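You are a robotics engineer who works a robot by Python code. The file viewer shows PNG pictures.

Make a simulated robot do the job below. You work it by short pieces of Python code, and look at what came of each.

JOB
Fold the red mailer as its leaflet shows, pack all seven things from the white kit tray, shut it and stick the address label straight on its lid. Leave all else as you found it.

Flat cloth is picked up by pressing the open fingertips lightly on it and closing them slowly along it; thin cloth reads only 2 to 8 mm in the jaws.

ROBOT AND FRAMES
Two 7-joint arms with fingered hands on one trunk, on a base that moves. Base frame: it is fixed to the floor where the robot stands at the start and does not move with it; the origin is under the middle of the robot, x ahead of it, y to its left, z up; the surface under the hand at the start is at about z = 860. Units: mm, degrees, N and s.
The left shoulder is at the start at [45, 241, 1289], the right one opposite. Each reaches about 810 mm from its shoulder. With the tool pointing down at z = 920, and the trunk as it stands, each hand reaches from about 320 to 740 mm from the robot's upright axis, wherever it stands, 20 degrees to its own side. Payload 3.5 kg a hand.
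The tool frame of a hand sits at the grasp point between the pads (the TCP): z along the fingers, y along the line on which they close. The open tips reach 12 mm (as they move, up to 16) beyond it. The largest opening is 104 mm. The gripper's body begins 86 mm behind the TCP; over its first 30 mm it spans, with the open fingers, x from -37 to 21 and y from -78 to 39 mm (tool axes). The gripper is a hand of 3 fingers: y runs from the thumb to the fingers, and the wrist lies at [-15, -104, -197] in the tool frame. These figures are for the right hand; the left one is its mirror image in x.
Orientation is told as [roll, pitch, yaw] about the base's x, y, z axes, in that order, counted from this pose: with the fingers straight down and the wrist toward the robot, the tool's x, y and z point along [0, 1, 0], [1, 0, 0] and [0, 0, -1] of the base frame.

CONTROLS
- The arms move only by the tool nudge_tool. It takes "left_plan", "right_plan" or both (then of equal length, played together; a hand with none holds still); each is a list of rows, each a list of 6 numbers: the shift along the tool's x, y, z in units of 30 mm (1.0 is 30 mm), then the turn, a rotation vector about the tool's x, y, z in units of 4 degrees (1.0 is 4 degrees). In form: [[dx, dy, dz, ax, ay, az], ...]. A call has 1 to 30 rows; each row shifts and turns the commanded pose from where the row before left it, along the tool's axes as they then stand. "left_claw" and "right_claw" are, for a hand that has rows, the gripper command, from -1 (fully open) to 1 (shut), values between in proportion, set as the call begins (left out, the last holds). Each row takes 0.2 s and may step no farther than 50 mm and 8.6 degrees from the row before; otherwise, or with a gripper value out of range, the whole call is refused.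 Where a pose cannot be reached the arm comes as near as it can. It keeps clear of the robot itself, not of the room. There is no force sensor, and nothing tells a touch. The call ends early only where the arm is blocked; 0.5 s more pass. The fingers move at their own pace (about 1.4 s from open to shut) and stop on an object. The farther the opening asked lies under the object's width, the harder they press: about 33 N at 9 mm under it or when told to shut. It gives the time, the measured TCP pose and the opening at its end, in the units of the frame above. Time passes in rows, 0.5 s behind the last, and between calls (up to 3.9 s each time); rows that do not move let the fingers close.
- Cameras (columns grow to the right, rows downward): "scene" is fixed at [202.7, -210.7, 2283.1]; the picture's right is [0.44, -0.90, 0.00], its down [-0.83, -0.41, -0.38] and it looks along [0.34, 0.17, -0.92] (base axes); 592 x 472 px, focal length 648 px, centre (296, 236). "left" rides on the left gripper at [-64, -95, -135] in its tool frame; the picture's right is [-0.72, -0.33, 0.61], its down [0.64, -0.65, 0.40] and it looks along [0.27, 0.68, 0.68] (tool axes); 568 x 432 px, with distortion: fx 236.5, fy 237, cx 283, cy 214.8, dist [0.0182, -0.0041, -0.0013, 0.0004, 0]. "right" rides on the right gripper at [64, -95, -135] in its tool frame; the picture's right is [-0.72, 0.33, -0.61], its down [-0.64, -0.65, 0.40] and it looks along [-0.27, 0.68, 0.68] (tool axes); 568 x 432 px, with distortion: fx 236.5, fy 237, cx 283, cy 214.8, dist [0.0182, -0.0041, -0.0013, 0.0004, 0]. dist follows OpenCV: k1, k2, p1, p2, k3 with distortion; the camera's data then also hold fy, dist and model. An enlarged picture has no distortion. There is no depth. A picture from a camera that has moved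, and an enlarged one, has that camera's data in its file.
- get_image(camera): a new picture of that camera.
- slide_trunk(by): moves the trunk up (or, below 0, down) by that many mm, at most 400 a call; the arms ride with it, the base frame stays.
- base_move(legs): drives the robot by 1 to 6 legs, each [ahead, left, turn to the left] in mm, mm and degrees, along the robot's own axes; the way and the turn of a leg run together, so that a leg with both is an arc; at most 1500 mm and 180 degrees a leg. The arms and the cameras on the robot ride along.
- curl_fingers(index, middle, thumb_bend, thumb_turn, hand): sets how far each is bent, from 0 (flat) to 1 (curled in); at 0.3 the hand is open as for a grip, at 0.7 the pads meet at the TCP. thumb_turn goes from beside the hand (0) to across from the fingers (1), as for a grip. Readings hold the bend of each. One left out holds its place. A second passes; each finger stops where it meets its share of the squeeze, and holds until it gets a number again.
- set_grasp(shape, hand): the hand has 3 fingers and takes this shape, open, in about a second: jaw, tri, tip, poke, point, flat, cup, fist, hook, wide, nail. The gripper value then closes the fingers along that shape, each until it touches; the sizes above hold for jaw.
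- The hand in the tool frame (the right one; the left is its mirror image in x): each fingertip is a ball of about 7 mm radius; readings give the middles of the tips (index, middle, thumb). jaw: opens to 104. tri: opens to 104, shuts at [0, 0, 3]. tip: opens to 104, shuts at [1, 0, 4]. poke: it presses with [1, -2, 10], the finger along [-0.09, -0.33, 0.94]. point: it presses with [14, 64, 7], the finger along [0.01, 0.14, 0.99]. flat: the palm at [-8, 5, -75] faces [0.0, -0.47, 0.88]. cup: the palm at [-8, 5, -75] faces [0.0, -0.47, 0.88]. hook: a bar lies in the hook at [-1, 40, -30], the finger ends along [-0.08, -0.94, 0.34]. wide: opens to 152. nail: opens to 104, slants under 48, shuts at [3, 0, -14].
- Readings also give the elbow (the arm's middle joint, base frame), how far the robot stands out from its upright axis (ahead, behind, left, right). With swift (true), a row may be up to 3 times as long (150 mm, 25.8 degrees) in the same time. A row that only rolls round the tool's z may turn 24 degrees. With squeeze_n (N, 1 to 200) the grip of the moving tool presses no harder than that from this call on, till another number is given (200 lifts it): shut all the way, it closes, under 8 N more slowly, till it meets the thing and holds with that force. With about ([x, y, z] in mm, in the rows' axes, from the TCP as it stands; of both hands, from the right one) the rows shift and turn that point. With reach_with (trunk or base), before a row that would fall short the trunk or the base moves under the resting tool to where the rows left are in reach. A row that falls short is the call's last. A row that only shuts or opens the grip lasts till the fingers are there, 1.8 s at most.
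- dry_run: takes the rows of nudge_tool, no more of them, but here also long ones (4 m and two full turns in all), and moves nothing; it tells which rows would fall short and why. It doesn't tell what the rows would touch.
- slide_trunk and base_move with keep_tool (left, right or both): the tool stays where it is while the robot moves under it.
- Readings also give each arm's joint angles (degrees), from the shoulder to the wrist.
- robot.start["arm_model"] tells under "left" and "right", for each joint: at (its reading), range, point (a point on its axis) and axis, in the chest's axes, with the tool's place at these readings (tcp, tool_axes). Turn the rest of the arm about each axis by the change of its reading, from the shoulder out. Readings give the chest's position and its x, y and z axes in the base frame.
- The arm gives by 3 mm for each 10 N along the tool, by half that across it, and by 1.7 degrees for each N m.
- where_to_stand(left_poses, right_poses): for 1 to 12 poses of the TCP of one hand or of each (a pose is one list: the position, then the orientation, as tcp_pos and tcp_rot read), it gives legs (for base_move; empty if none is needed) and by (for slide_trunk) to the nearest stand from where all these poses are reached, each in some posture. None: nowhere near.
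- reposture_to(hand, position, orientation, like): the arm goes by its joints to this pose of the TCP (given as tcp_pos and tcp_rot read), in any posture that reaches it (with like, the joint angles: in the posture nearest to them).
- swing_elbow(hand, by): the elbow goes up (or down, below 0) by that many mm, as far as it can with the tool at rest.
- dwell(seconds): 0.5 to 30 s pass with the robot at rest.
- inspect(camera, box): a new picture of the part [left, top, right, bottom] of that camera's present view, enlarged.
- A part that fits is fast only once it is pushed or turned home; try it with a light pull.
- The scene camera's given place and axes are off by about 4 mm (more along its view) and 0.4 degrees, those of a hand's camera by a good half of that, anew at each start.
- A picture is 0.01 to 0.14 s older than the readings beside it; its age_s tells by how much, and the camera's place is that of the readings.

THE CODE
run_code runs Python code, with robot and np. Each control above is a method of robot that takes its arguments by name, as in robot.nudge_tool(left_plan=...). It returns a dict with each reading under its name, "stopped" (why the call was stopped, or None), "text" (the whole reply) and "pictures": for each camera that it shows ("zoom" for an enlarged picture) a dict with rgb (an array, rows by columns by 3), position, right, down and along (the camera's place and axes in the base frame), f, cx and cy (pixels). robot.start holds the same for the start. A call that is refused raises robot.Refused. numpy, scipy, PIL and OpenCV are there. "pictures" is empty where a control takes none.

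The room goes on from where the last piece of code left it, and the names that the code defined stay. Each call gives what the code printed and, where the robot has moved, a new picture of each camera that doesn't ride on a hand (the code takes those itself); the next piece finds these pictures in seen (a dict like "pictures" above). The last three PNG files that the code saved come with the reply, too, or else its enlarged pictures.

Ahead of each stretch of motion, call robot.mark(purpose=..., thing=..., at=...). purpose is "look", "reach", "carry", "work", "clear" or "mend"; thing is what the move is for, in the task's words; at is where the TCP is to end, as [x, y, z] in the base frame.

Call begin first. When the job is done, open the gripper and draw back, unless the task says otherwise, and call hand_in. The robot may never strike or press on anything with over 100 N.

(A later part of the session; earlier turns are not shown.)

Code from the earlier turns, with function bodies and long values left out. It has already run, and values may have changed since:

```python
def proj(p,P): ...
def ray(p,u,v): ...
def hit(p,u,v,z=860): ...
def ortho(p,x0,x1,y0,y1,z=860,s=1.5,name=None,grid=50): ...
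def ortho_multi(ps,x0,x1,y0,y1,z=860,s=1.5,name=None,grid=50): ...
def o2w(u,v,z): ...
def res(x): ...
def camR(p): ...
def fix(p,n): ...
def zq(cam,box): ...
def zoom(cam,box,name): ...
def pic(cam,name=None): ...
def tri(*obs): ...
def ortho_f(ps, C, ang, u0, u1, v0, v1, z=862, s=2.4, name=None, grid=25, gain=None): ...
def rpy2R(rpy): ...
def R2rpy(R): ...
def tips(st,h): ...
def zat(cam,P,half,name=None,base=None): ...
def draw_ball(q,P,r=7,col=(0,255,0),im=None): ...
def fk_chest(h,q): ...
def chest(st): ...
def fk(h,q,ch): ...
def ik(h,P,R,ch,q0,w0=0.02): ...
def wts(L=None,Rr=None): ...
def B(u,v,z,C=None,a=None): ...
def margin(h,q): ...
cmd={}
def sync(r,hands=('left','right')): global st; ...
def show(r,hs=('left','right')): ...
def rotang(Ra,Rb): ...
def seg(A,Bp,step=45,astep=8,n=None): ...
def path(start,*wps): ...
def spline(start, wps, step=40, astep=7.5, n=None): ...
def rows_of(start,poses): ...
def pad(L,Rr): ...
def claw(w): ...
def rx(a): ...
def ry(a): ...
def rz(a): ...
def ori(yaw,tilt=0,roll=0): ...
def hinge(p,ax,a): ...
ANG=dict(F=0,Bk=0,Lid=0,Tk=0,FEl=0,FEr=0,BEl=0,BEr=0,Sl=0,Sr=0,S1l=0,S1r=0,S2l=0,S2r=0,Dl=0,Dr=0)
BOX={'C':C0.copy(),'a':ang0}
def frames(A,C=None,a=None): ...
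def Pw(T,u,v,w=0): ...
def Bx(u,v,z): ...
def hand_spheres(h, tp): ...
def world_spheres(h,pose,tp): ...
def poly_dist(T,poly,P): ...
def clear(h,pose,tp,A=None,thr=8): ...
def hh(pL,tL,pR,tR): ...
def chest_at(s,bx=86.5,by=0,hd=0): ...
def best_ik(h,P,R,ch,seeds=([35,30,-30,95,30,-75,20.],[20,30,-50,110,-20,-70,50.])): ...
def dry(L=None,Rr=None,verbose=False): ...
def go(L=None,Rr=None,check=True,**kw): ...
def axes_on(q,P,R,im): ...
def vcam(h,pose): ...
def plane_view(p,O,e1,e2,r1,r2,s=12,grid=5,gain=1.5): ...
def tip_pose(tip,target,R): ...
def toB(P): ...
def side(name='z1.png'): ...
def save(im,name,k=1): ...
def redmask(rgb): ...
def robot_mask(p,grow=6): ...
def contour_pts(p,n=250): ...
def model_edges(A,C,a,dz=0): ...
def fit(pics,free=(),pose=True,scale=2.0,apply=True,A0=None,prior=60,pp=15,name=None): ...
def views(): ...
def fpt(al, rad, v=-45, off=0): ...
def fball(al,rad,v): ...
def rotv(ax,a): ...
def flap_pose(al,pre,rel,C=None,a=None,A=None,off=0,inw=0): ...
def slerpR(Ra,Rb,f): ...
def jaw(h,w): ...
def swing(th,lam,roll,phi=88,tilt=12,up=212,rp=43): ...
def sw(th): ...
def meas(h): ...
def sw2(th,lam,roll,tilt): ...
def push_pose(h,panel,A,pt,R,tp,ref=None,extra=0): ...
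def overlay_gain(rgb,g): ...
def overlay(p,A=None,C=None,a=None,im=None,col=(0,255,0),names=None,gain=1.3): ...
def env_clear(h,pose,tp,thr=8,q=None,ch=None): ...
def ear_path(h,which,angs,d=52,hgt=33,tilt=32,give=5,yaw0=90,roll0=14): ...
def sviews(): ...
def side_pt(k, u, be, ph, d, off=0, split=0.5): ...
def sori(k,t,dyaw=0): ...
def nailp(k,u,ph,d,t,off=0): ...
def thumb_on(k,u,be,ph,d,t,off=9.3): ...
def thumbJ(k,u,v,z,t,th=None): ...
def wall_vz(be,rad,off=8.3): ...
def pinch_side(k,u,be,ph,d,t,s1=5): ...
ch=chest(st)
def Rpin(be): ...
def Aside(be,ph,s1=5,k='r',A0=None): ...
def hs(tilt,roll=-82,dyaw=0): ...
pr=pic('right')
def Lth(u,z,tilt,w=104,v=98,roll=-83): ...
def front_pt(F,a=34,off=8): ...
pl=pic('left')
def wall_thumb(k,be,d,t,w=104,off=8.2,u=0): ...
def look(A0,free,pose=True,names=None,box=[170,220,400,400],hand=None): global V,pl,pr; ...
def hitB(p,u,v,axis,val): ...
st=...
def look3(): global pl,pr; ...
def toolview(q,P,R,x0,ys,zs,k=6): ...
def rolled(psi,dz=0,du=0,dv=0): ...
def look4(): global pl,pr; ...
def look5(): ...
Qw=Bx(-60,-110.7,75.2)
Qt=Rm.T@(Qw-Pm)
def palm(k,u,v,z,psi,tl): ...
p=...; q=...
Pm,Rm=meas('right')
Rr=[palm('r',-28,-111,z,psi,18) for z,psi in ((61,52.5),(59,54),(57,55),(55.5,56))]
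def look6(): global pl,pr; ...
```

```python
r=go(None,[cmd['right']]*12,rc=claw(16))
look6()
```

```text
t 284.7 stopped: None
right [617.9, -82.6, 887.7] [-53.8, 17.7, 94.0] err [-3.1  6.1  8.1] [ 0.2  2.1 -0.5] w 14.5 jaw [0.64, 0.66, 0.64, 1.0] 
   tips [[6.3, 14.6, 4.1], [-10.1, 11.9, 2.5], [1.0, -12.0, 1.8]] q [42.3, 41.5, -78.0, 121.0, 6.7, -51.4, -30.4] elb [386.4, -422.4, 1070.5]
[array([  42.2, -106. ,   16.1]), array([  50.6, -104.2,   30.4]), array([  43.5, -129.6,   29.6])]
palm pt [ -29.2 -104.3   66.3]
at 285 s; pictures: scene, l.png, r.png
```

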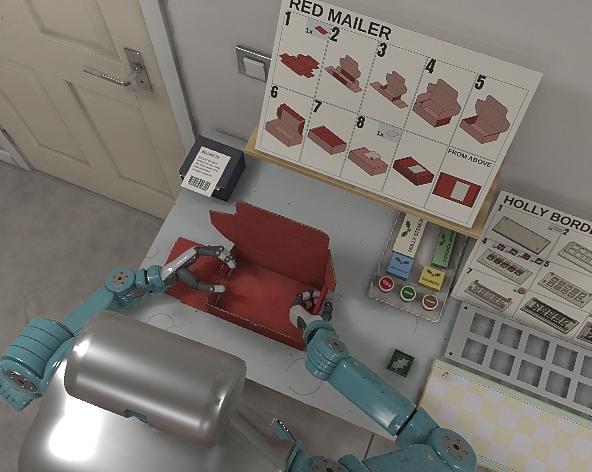

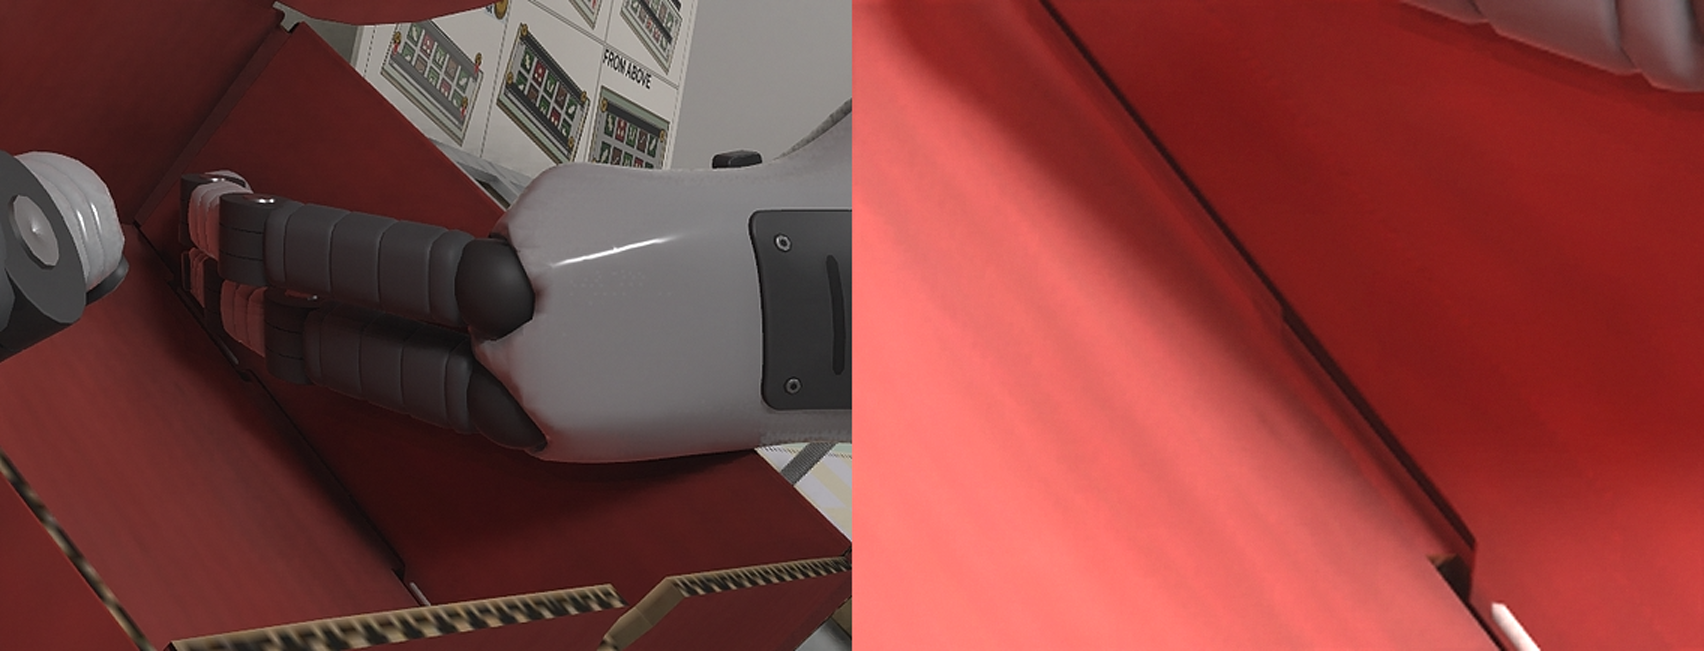

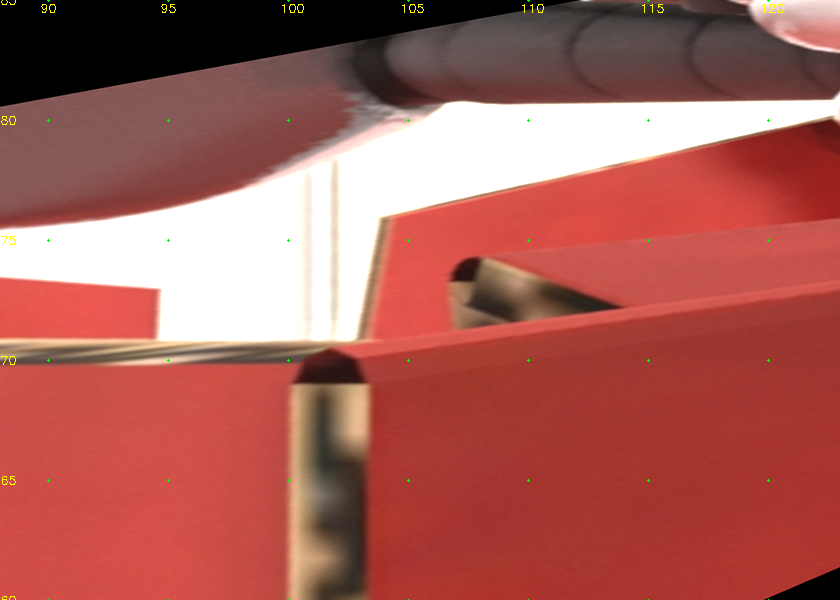

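```python
Rr=[palm('r',-28,-111.5,z,psi,18) for z,psi in ((54.5,56.3),(53.5,56.6))]
r=go(None,Rr+[Rr[-1]]*12,rc=claw(27))
look6()
```

```text
t 288.0 stopped: None
right [618.0, -83.0, 887.4] [-53.9, 17.9, 94.0] err [-3.4  5.9  9.1] [-0.1  2.6 -0.6] w 25.8 jaw [0.59, 0.6, 0.61, 1.0] 
   tips [[6.1, 20.5, 3.9], [-11.0, 20.2, 3.1], [-0.6, -21.5, 3.1]] q [42.2, 41.5, -78.1, 121.0, 6.4, -51.5, -30.5] elb [387.7, -418.3, 1068.8]
[array([  42.2, -100.7,   14.2]), array([ 51.6, -96.6,  27.9]), array([  45.6, -138.9,   32.7])]
palm pt [ -29.2 -104.7   65.9]
at 288 s; pictures: scene, l.png, r.png
```

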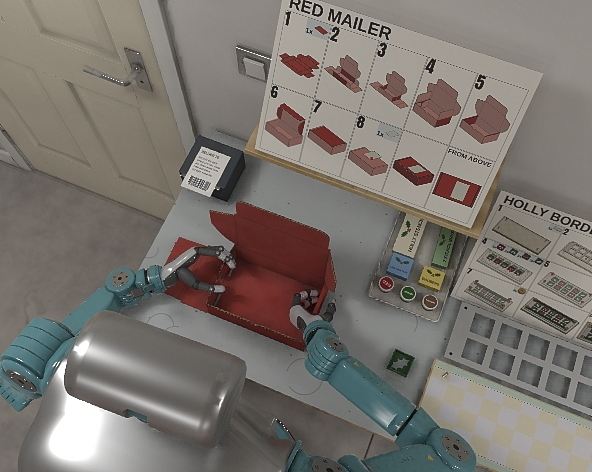

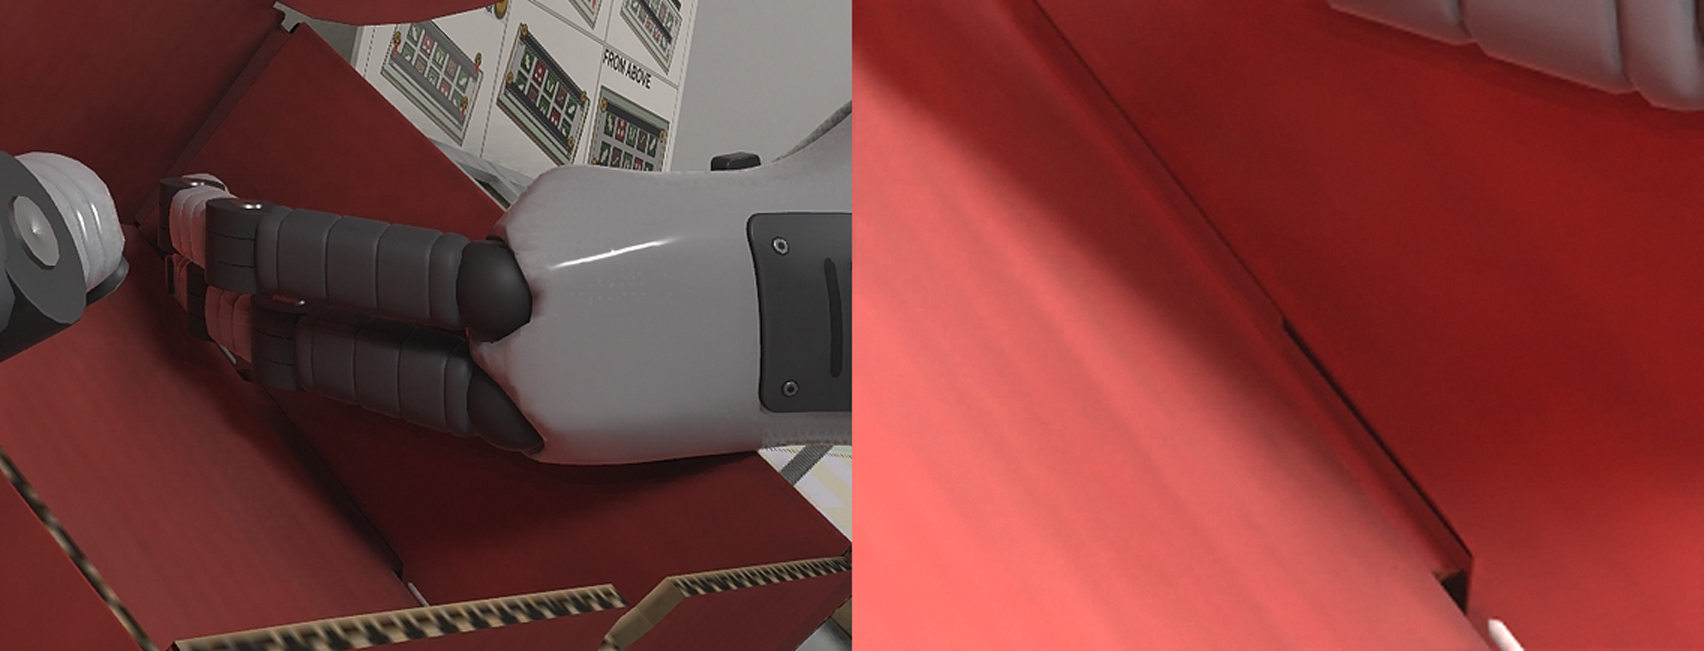

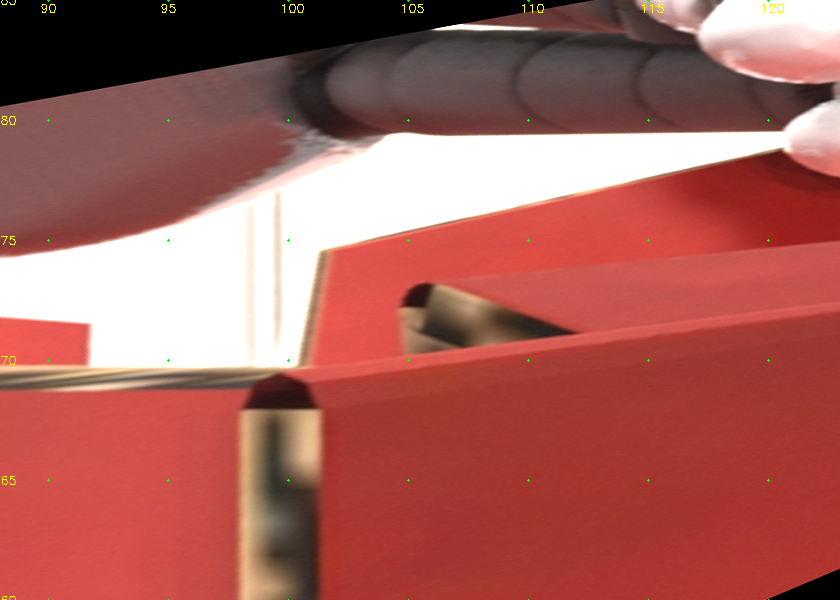

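```python
Rr=[palm('r',-28,v,z,psi,tl) for v,z,psi,tl in ((-110,53,56.8,17.5),(-108.5,52,57.2,17),(-107,51,57.5,16.5))]
r=go(None,Rr+[Rr[-1]]*12,rc=claw(19))
look6()
```

```text
t 291.3 stopped: None
right [618.7, -80.9, 886.9] [-54.4, 16.3, 94.6] err [-2.9  2.2 10.3] [-0.   3.  -0.1] w 21.5 jaw [0.67, 0.63, 0.63, 1.0] 
   tips [[5.5, 14.0, 3.2], [-11.4, 17.4, 3.3], [1.4, -11.9, 1.1]] q [41.8, 41.8, -77.8, 120.5, 6.2, -48.9, -30.0] elb [384.9, -417.8, 1067.1]
[array([  42.8, -104.3,   16.9]), array([ 52.6, -97.1,  29.1]), array([  43.8, -127.9,   28.5])]
palm pt [ -28.9 -104.6   65.1]
at 291 s; pictures: scene, l.png, r.png
```

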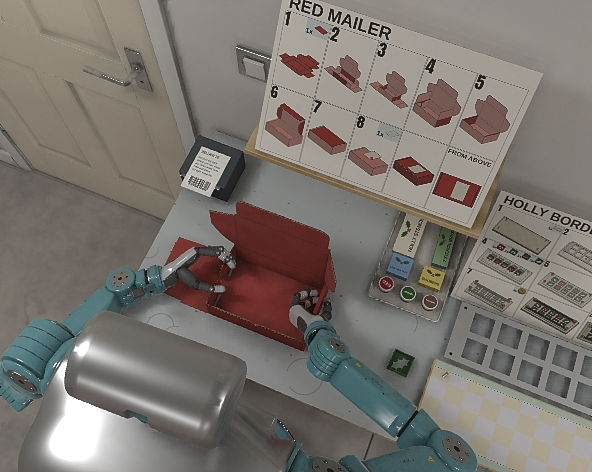

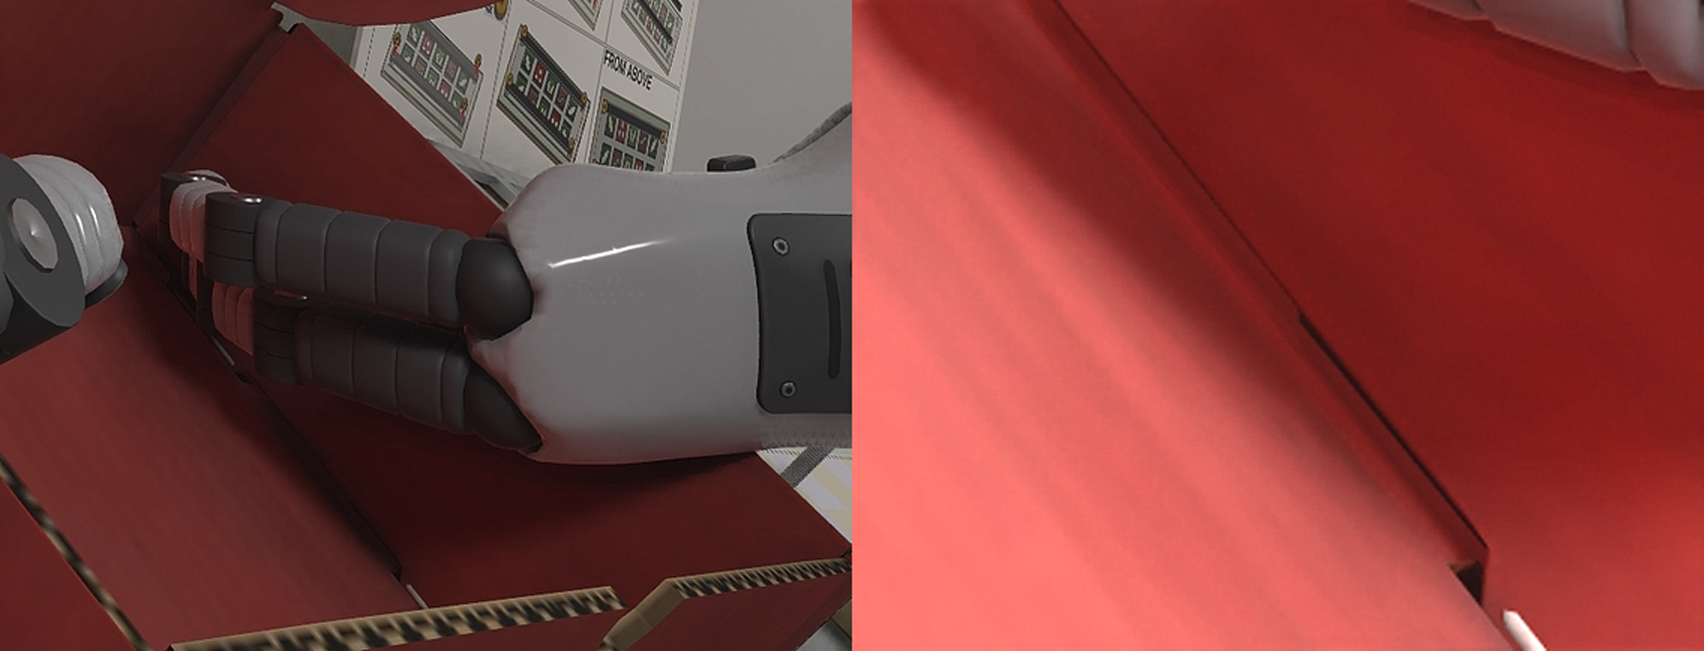

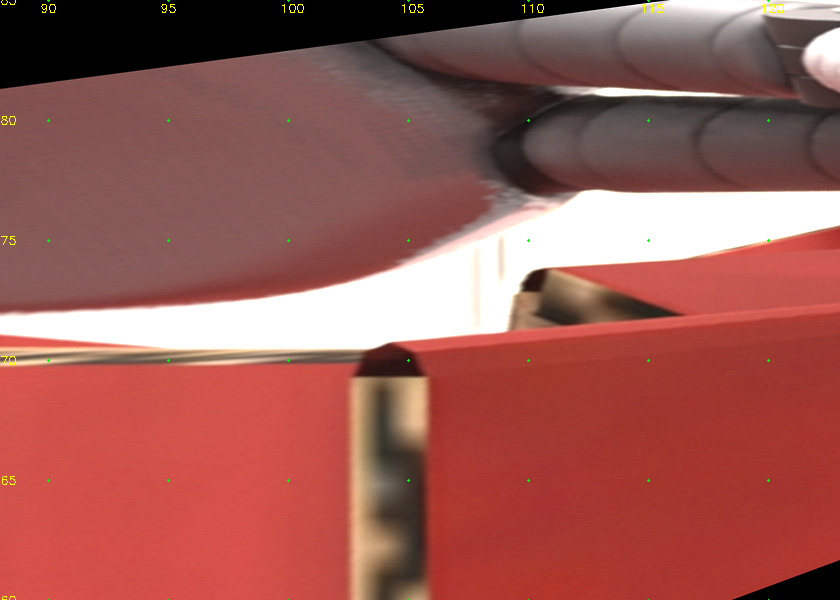

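```python
Rr=[palm('r',-28,-106,z,psi,16.5) for z,psi in ((58,56),(66,54.5),(74,53),(78,53))]
r=go(None,Rr[:3],quiet=True)
r=go(None,Rr[3:]*3,rc=claw(40))
look6()
```

```text
t 293.5 stopped: None
right [618.8, -83.2, 899.6] [-53.1, 16.3, 94.0] err [0.2 0.7 1.5] [ 0.2 -0.1  0.2] w 43.3 jaw [0.51, 0.55, 0.54, 1.0] 
   tips [[6.5, 31.6, 4.9], [-11.0, 27.0, 4.0], [0.1, -28.4, 3.4]] q [43.2, 42.4, -77.1, 122.9, 9.1, -51.8, -30.1] elb [388.9, -422.0, 1073.2]
[array([ 43.4, -90.2,  22.9]), array([ 53.2, -90.5,  38.2]), array([  46.2, -146.1,   45.5])]
palm pt [ -27.9 -105.7   79.4]
at 294 s; pictures: scene, l.png, r.png
```

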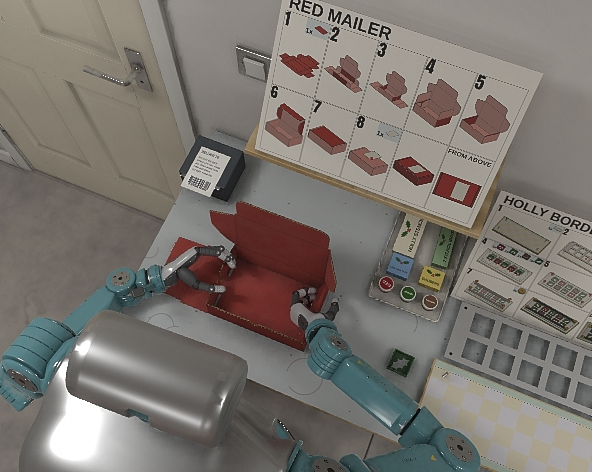

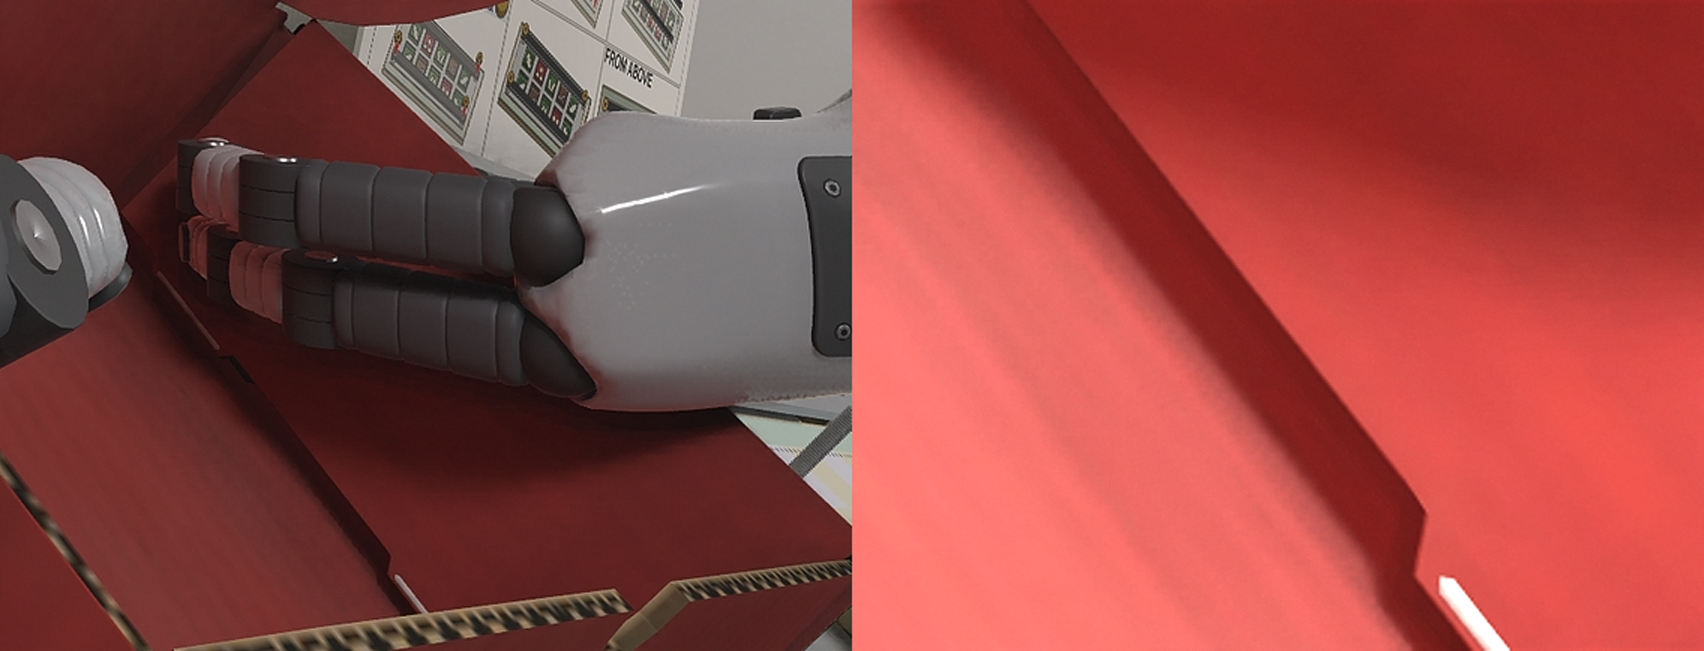

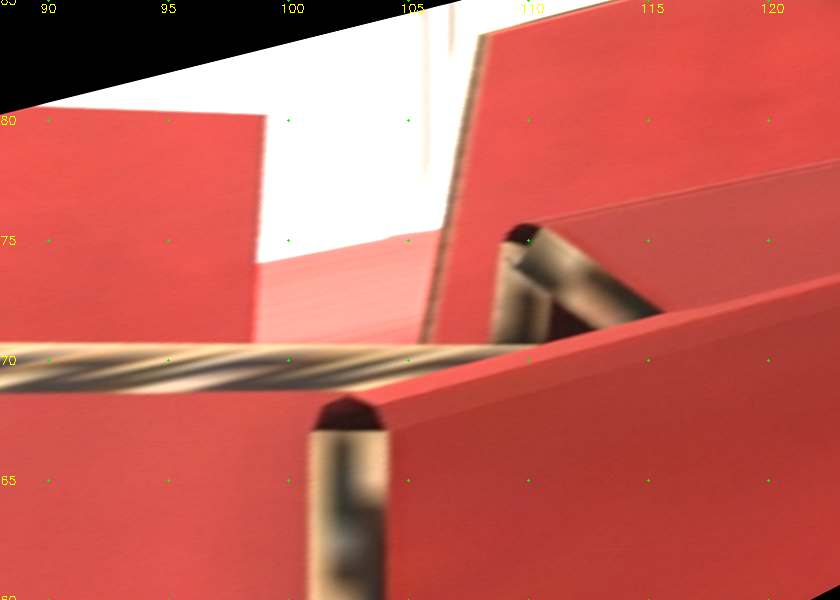

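```python
V=[zq('scene',[160,180,310,340]),zq('scene',[270,205,410,385])]
A0=dict(ANG); A0.update(Sr=89,S1r=55,S2r=116)
A,_,_=fit(V,['F','Bk','FEl','BEl','Dr','Lid'],A0=A0)
q=zq('scene',[190,190,400,380]); save(overlay(q,A),'s.png',2)
show(st,['left']); print([toB(t).round(1) for t in tips(st,'right')]); Pm,Rm=meas('right'); print('palm pt',toB(Pm+Rm@Qt).round(1))
q=zat('right',Bx(-30,-112,75),110,base=pr); save(np.clip(q['rgb']*1.3,0,255).astype(np.uint8),'r.png',2)
q=zq('scene',[325,75,395,131]); save(q['rgb'],'leaf.png',2)
```

```text
fit C [567.   28.4] a 3.78 {'F': np.float64(90.7), 'Bk': np.float64(86.1), 'FEl': np.float64(90.0), 'BEl': np.float64(92.2), 'Dr': np.float64(57.1), 'Lid': np.float64(-0.5)} med 0.41 in 0.79
t 293.5 stopped: None
left [557.2, 125.1, 935.2] [-84.2, -11.0, 3.4] err [-0.6 -1.2  4.6] [-0.2 -0.   0. ] w 42.6 jaw [0.53, 0.51, 0.55, 0.98] 
   tips [[-6.3, 29.6, 4.1], [11.4, 32.3, 3.5], [-4.5, -28.1, 3.5]] q [-12.0, 26.2, -9.1, 102.4, 127.9, -37.4, -30.5] elb [176.0, 370.2, 990.1]
[array([ 44.2, -86.8,  22.9]), array([ 54. , -87.1,  38.2]), array([  47.1, -142.7,   45.5])]
palm pt [ -27.1 -102.3   79.4]
at 294 s; pictures: s.png, r.png, leaf.png
```

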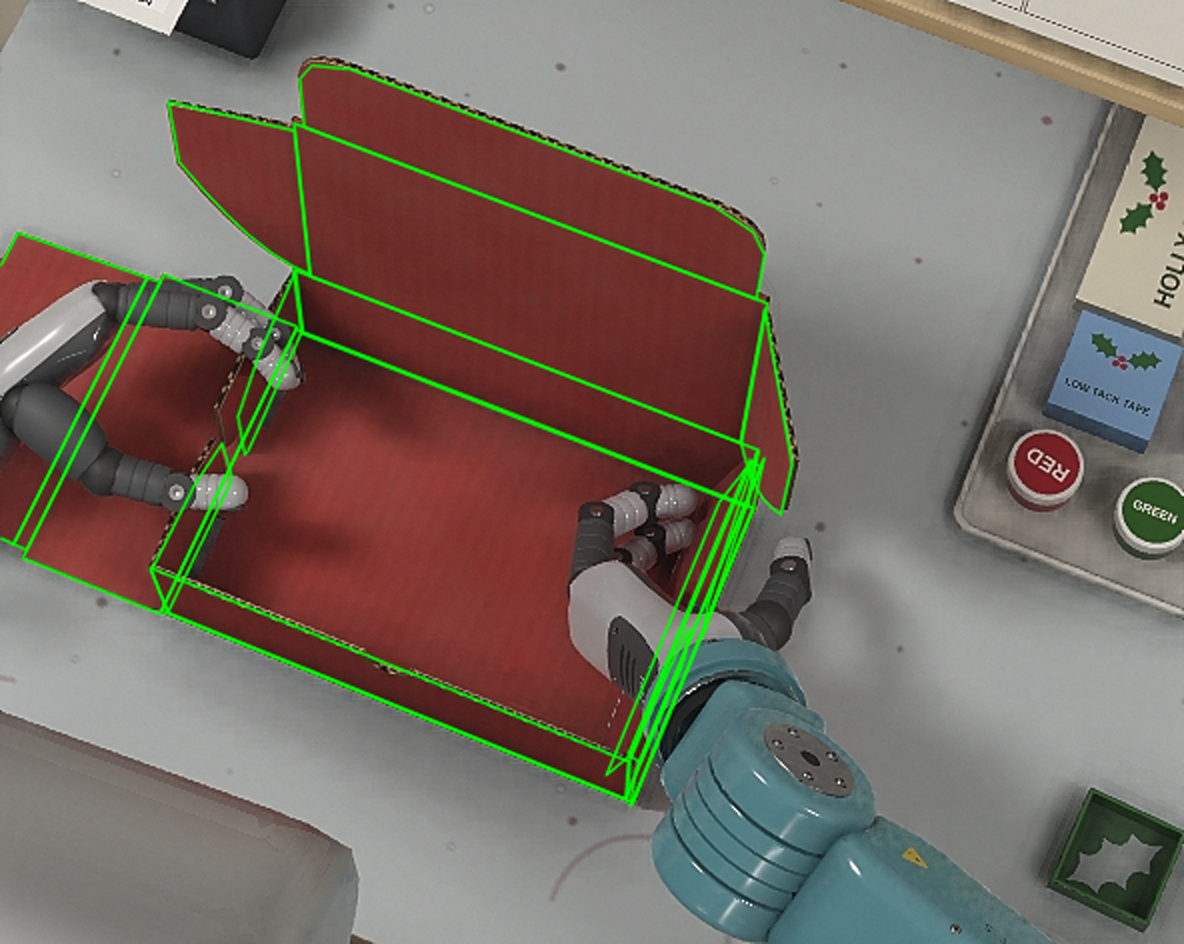

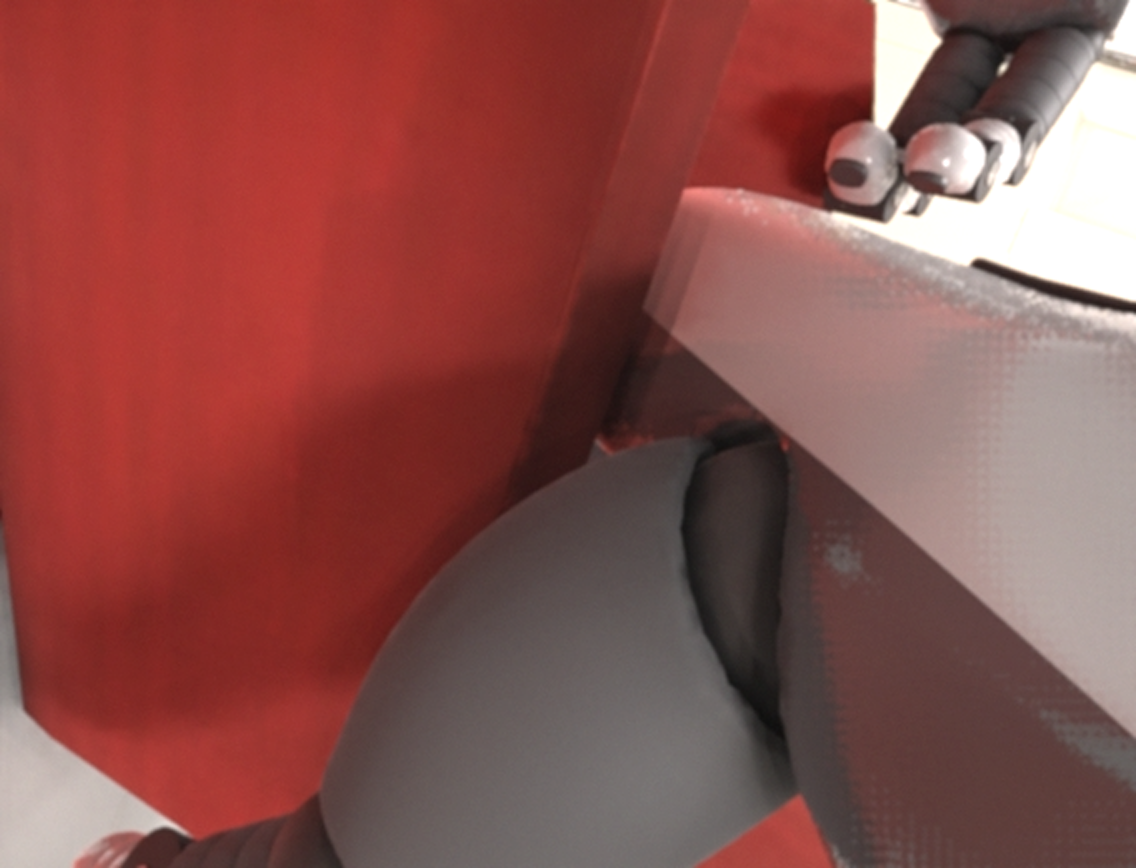

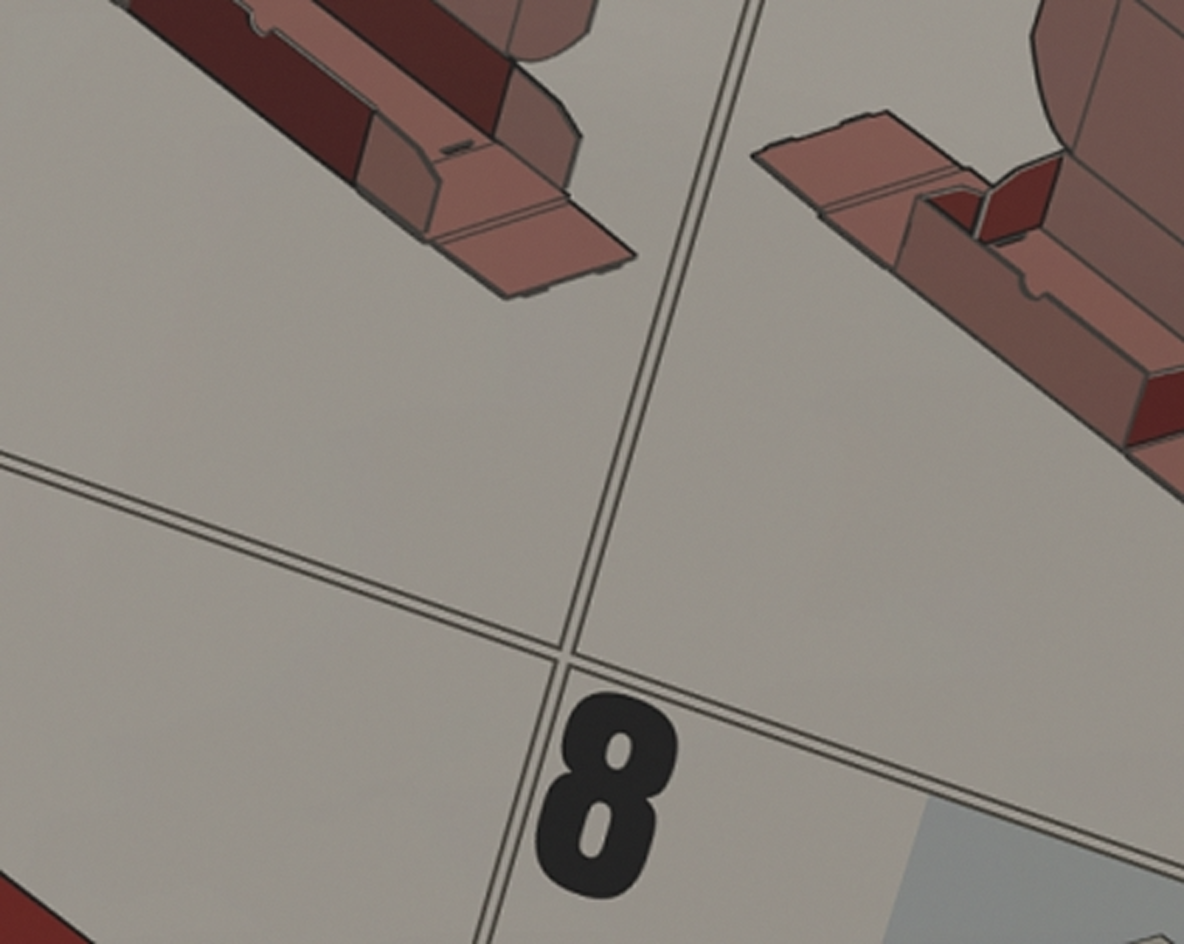

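```python
Rr=[palm('r',-28,v,z,psi,tl) for v,z,psi,tl in ((-108,80,53,14.5),(-114,80,53,13),(-118,78,53,12),(-118,73,53,12),(-118,68,53.5,12),(-118,64,54.3,12),(-118,61,55,12))]
r=go(None,Rr+[Rr[-1]]*4)
look6()
```

```text
t 296.6 stopped: None
right [616.0, -90.2, 892.3] [-52.4, 11.2, 94.1] err [-4.   5.4  9.6] [ 0.6  2.6 -0.2] w 40.2 jaw [0.55, 0.55, 0.54, 1.0] 
   tips [[5.9, 26.9, 3.9], [-11.0, 27.0, 4.0], [0.1, -28.4, 3.4]] q [40.7, 45.7, -75.5, 121.9, 9.2, -43.7, -27.8] elb [373.9, -435.8, 1076.6]
[array([ 40.4, -96.6,  20.2]), array([ 50.8, -93.9,  33.2]), array([  43.8, -149.9,   35.7])]
palm pt [ -29.8 -112.6   73.9]
at 297 s; pictures: scene, l.png, r.png
```

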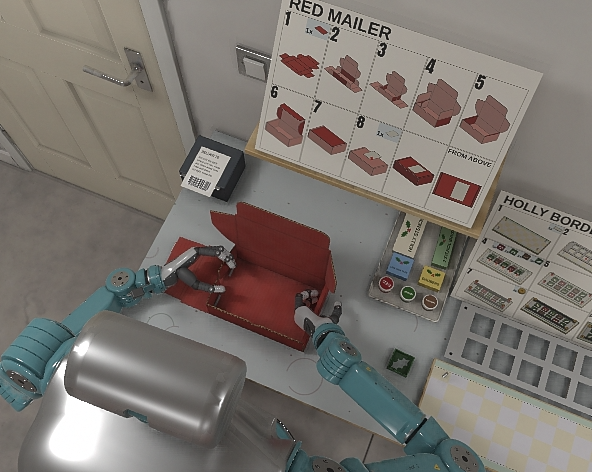

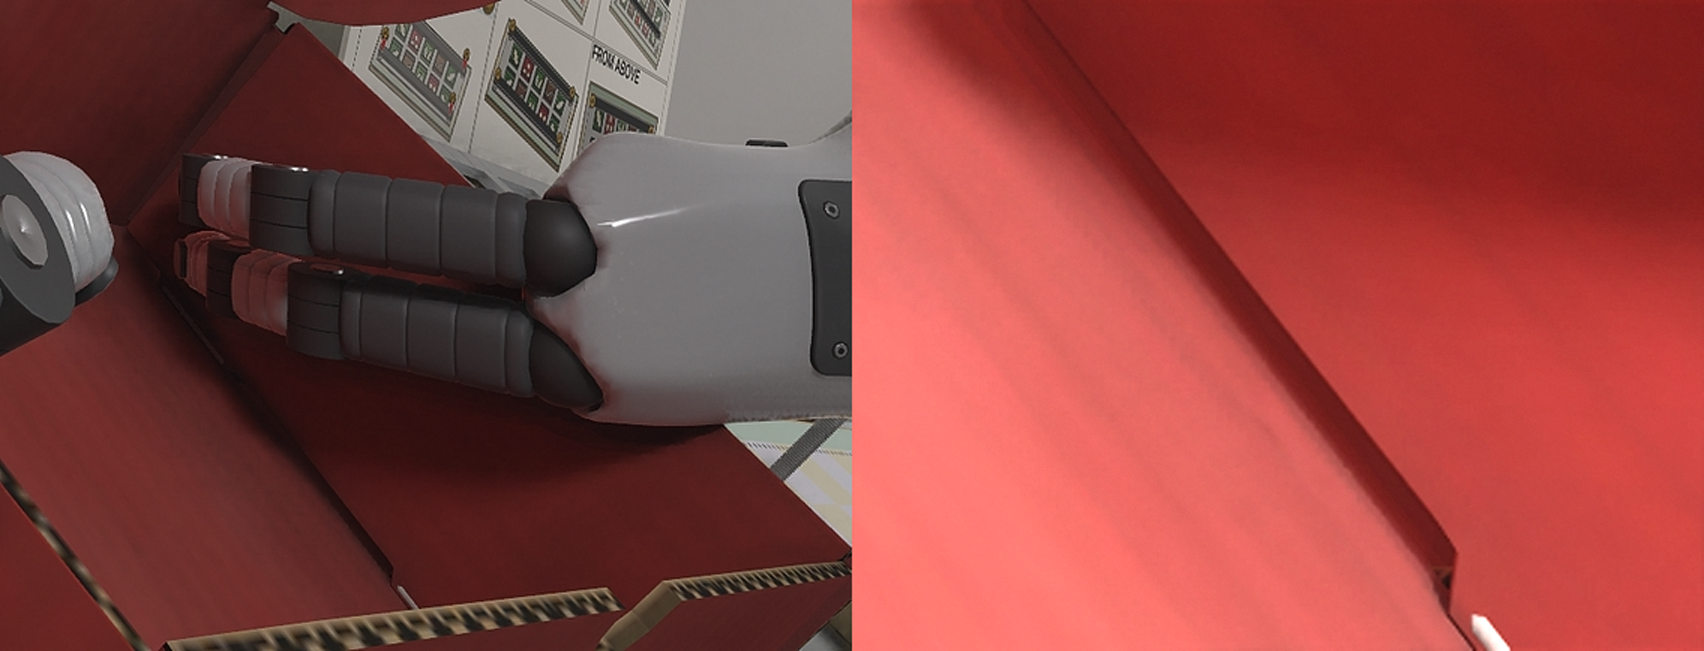

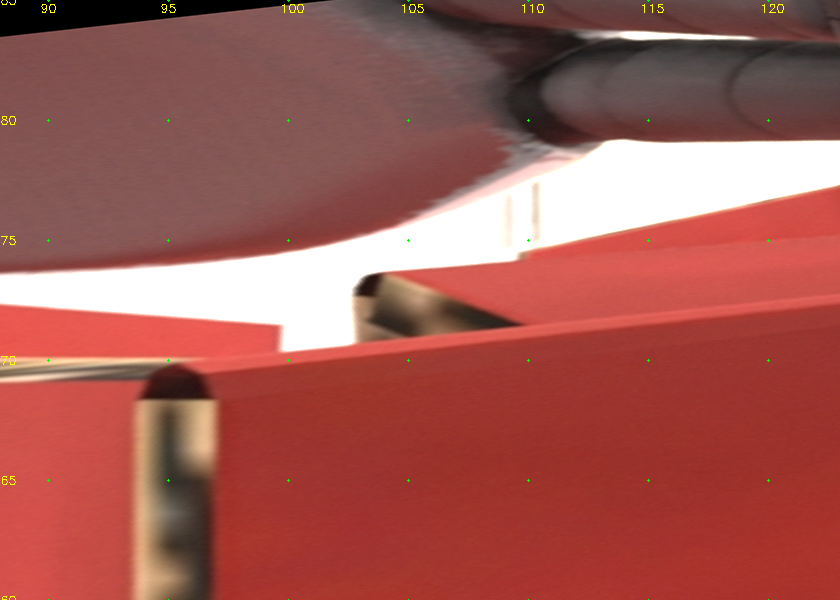

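```python
Rr=[palm('r',-28,v,z,psi,tl) for v,z,psi,tl in ((-117,60,55.2,12),(-116,59,55.5,12))]
r=go(None,Rr+[Rr[-1]]*10,rc=claw(28))
look6()
```

```text
t 299.1 stopped: None
right [616.5, -86.3, 891.2] [-52.8, 11.5, 93.9] err [-3.7  7.2  9.9] [ 0.3  2.7 -0.4] w 29.9 jaw [0.6, 0.59, 0.59, 1.0] 
   tips [[5.0, 21.1, 4.4], [-11.6, 20.8, 4.5], [0.1, -22.2, 3.4]] q [40.2, 45.0, -75.5, 121.7, 8.0, -44.2, -27.8] elb [377.0, -432.8, 1073.5]
[array([ 42.2, -98.4,  20.5]), array([ 52.3, -96. ,  33.4]), array([  44.5, -139.9,   33.5])]
palm pt [ -29.3 -108.4   72.3]
at 299 s; pictures: scene, l.png, r.png
```

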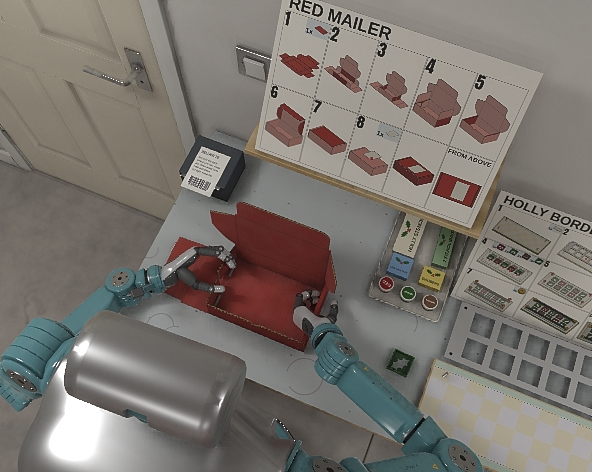

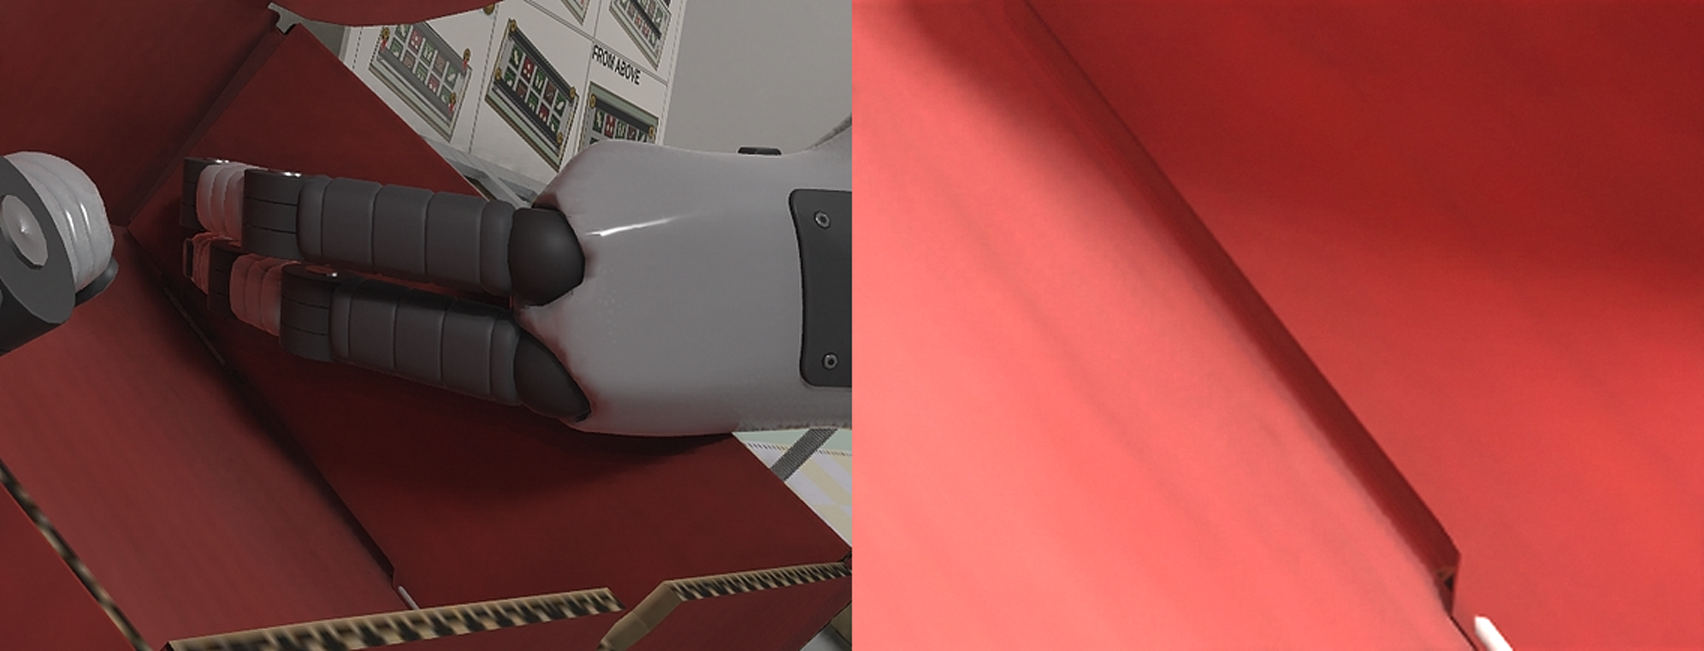

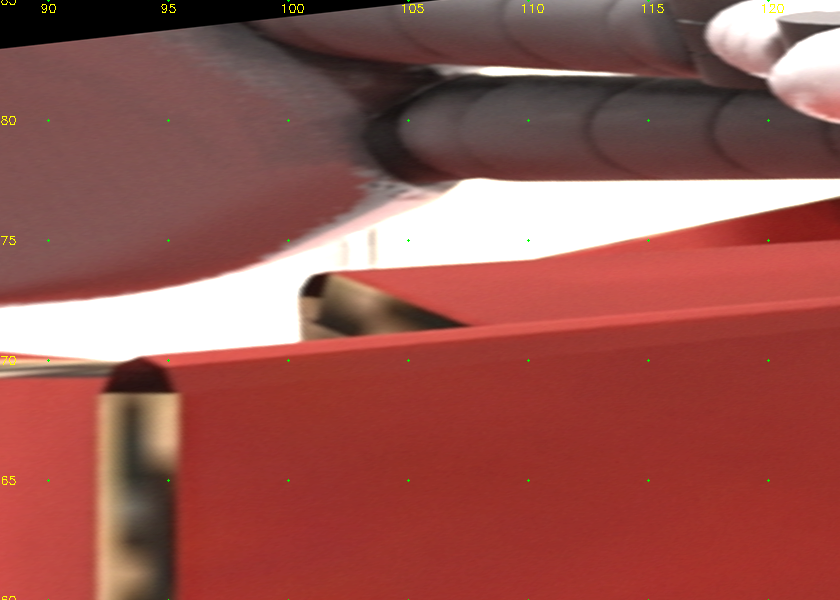

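```python
Rr=[palm('r',-28,v,z,psi,tl) for v,z,psi,tl in ((-116,59,55.5,13.5),(-116,58.7,55.5,15),(-115.7,58.4,55.5,16.5),(-115.5,58,55.5,18),(-115.3,58,55.5,19.5))]
r=go(None,Rr+[Rr[-1]]*6)
look6()
```

```text
t 301.5 stopped: None
right [616.5, -90.1, 890.7] [-53.5, 18.5, 94.1] err [-4.   7.5  8.9] [ 0.9  2.  -0.3] w 30.0 jaw [0.58, 0.59, 0.58, 1.0] 
   tips [[6.2, 21.6, 4.1], [-11.6, 20.8, 4.5], [0.1, -22.2, 3.4]] q [42.2, 42.6, -77.2, 122.1, 8.1, -52.1, -31.8] elb [385.7, -426.7, 1072.9]
[array([  41. , -103.4,   16.8]), array([ 51.9, -99.7,  30.4]), array([  44.3, -143.3,   35.8])]
palm pt [ -30.1 -107.8   69.5]
at 302 s; pictures: scene, l.png, r.png
```

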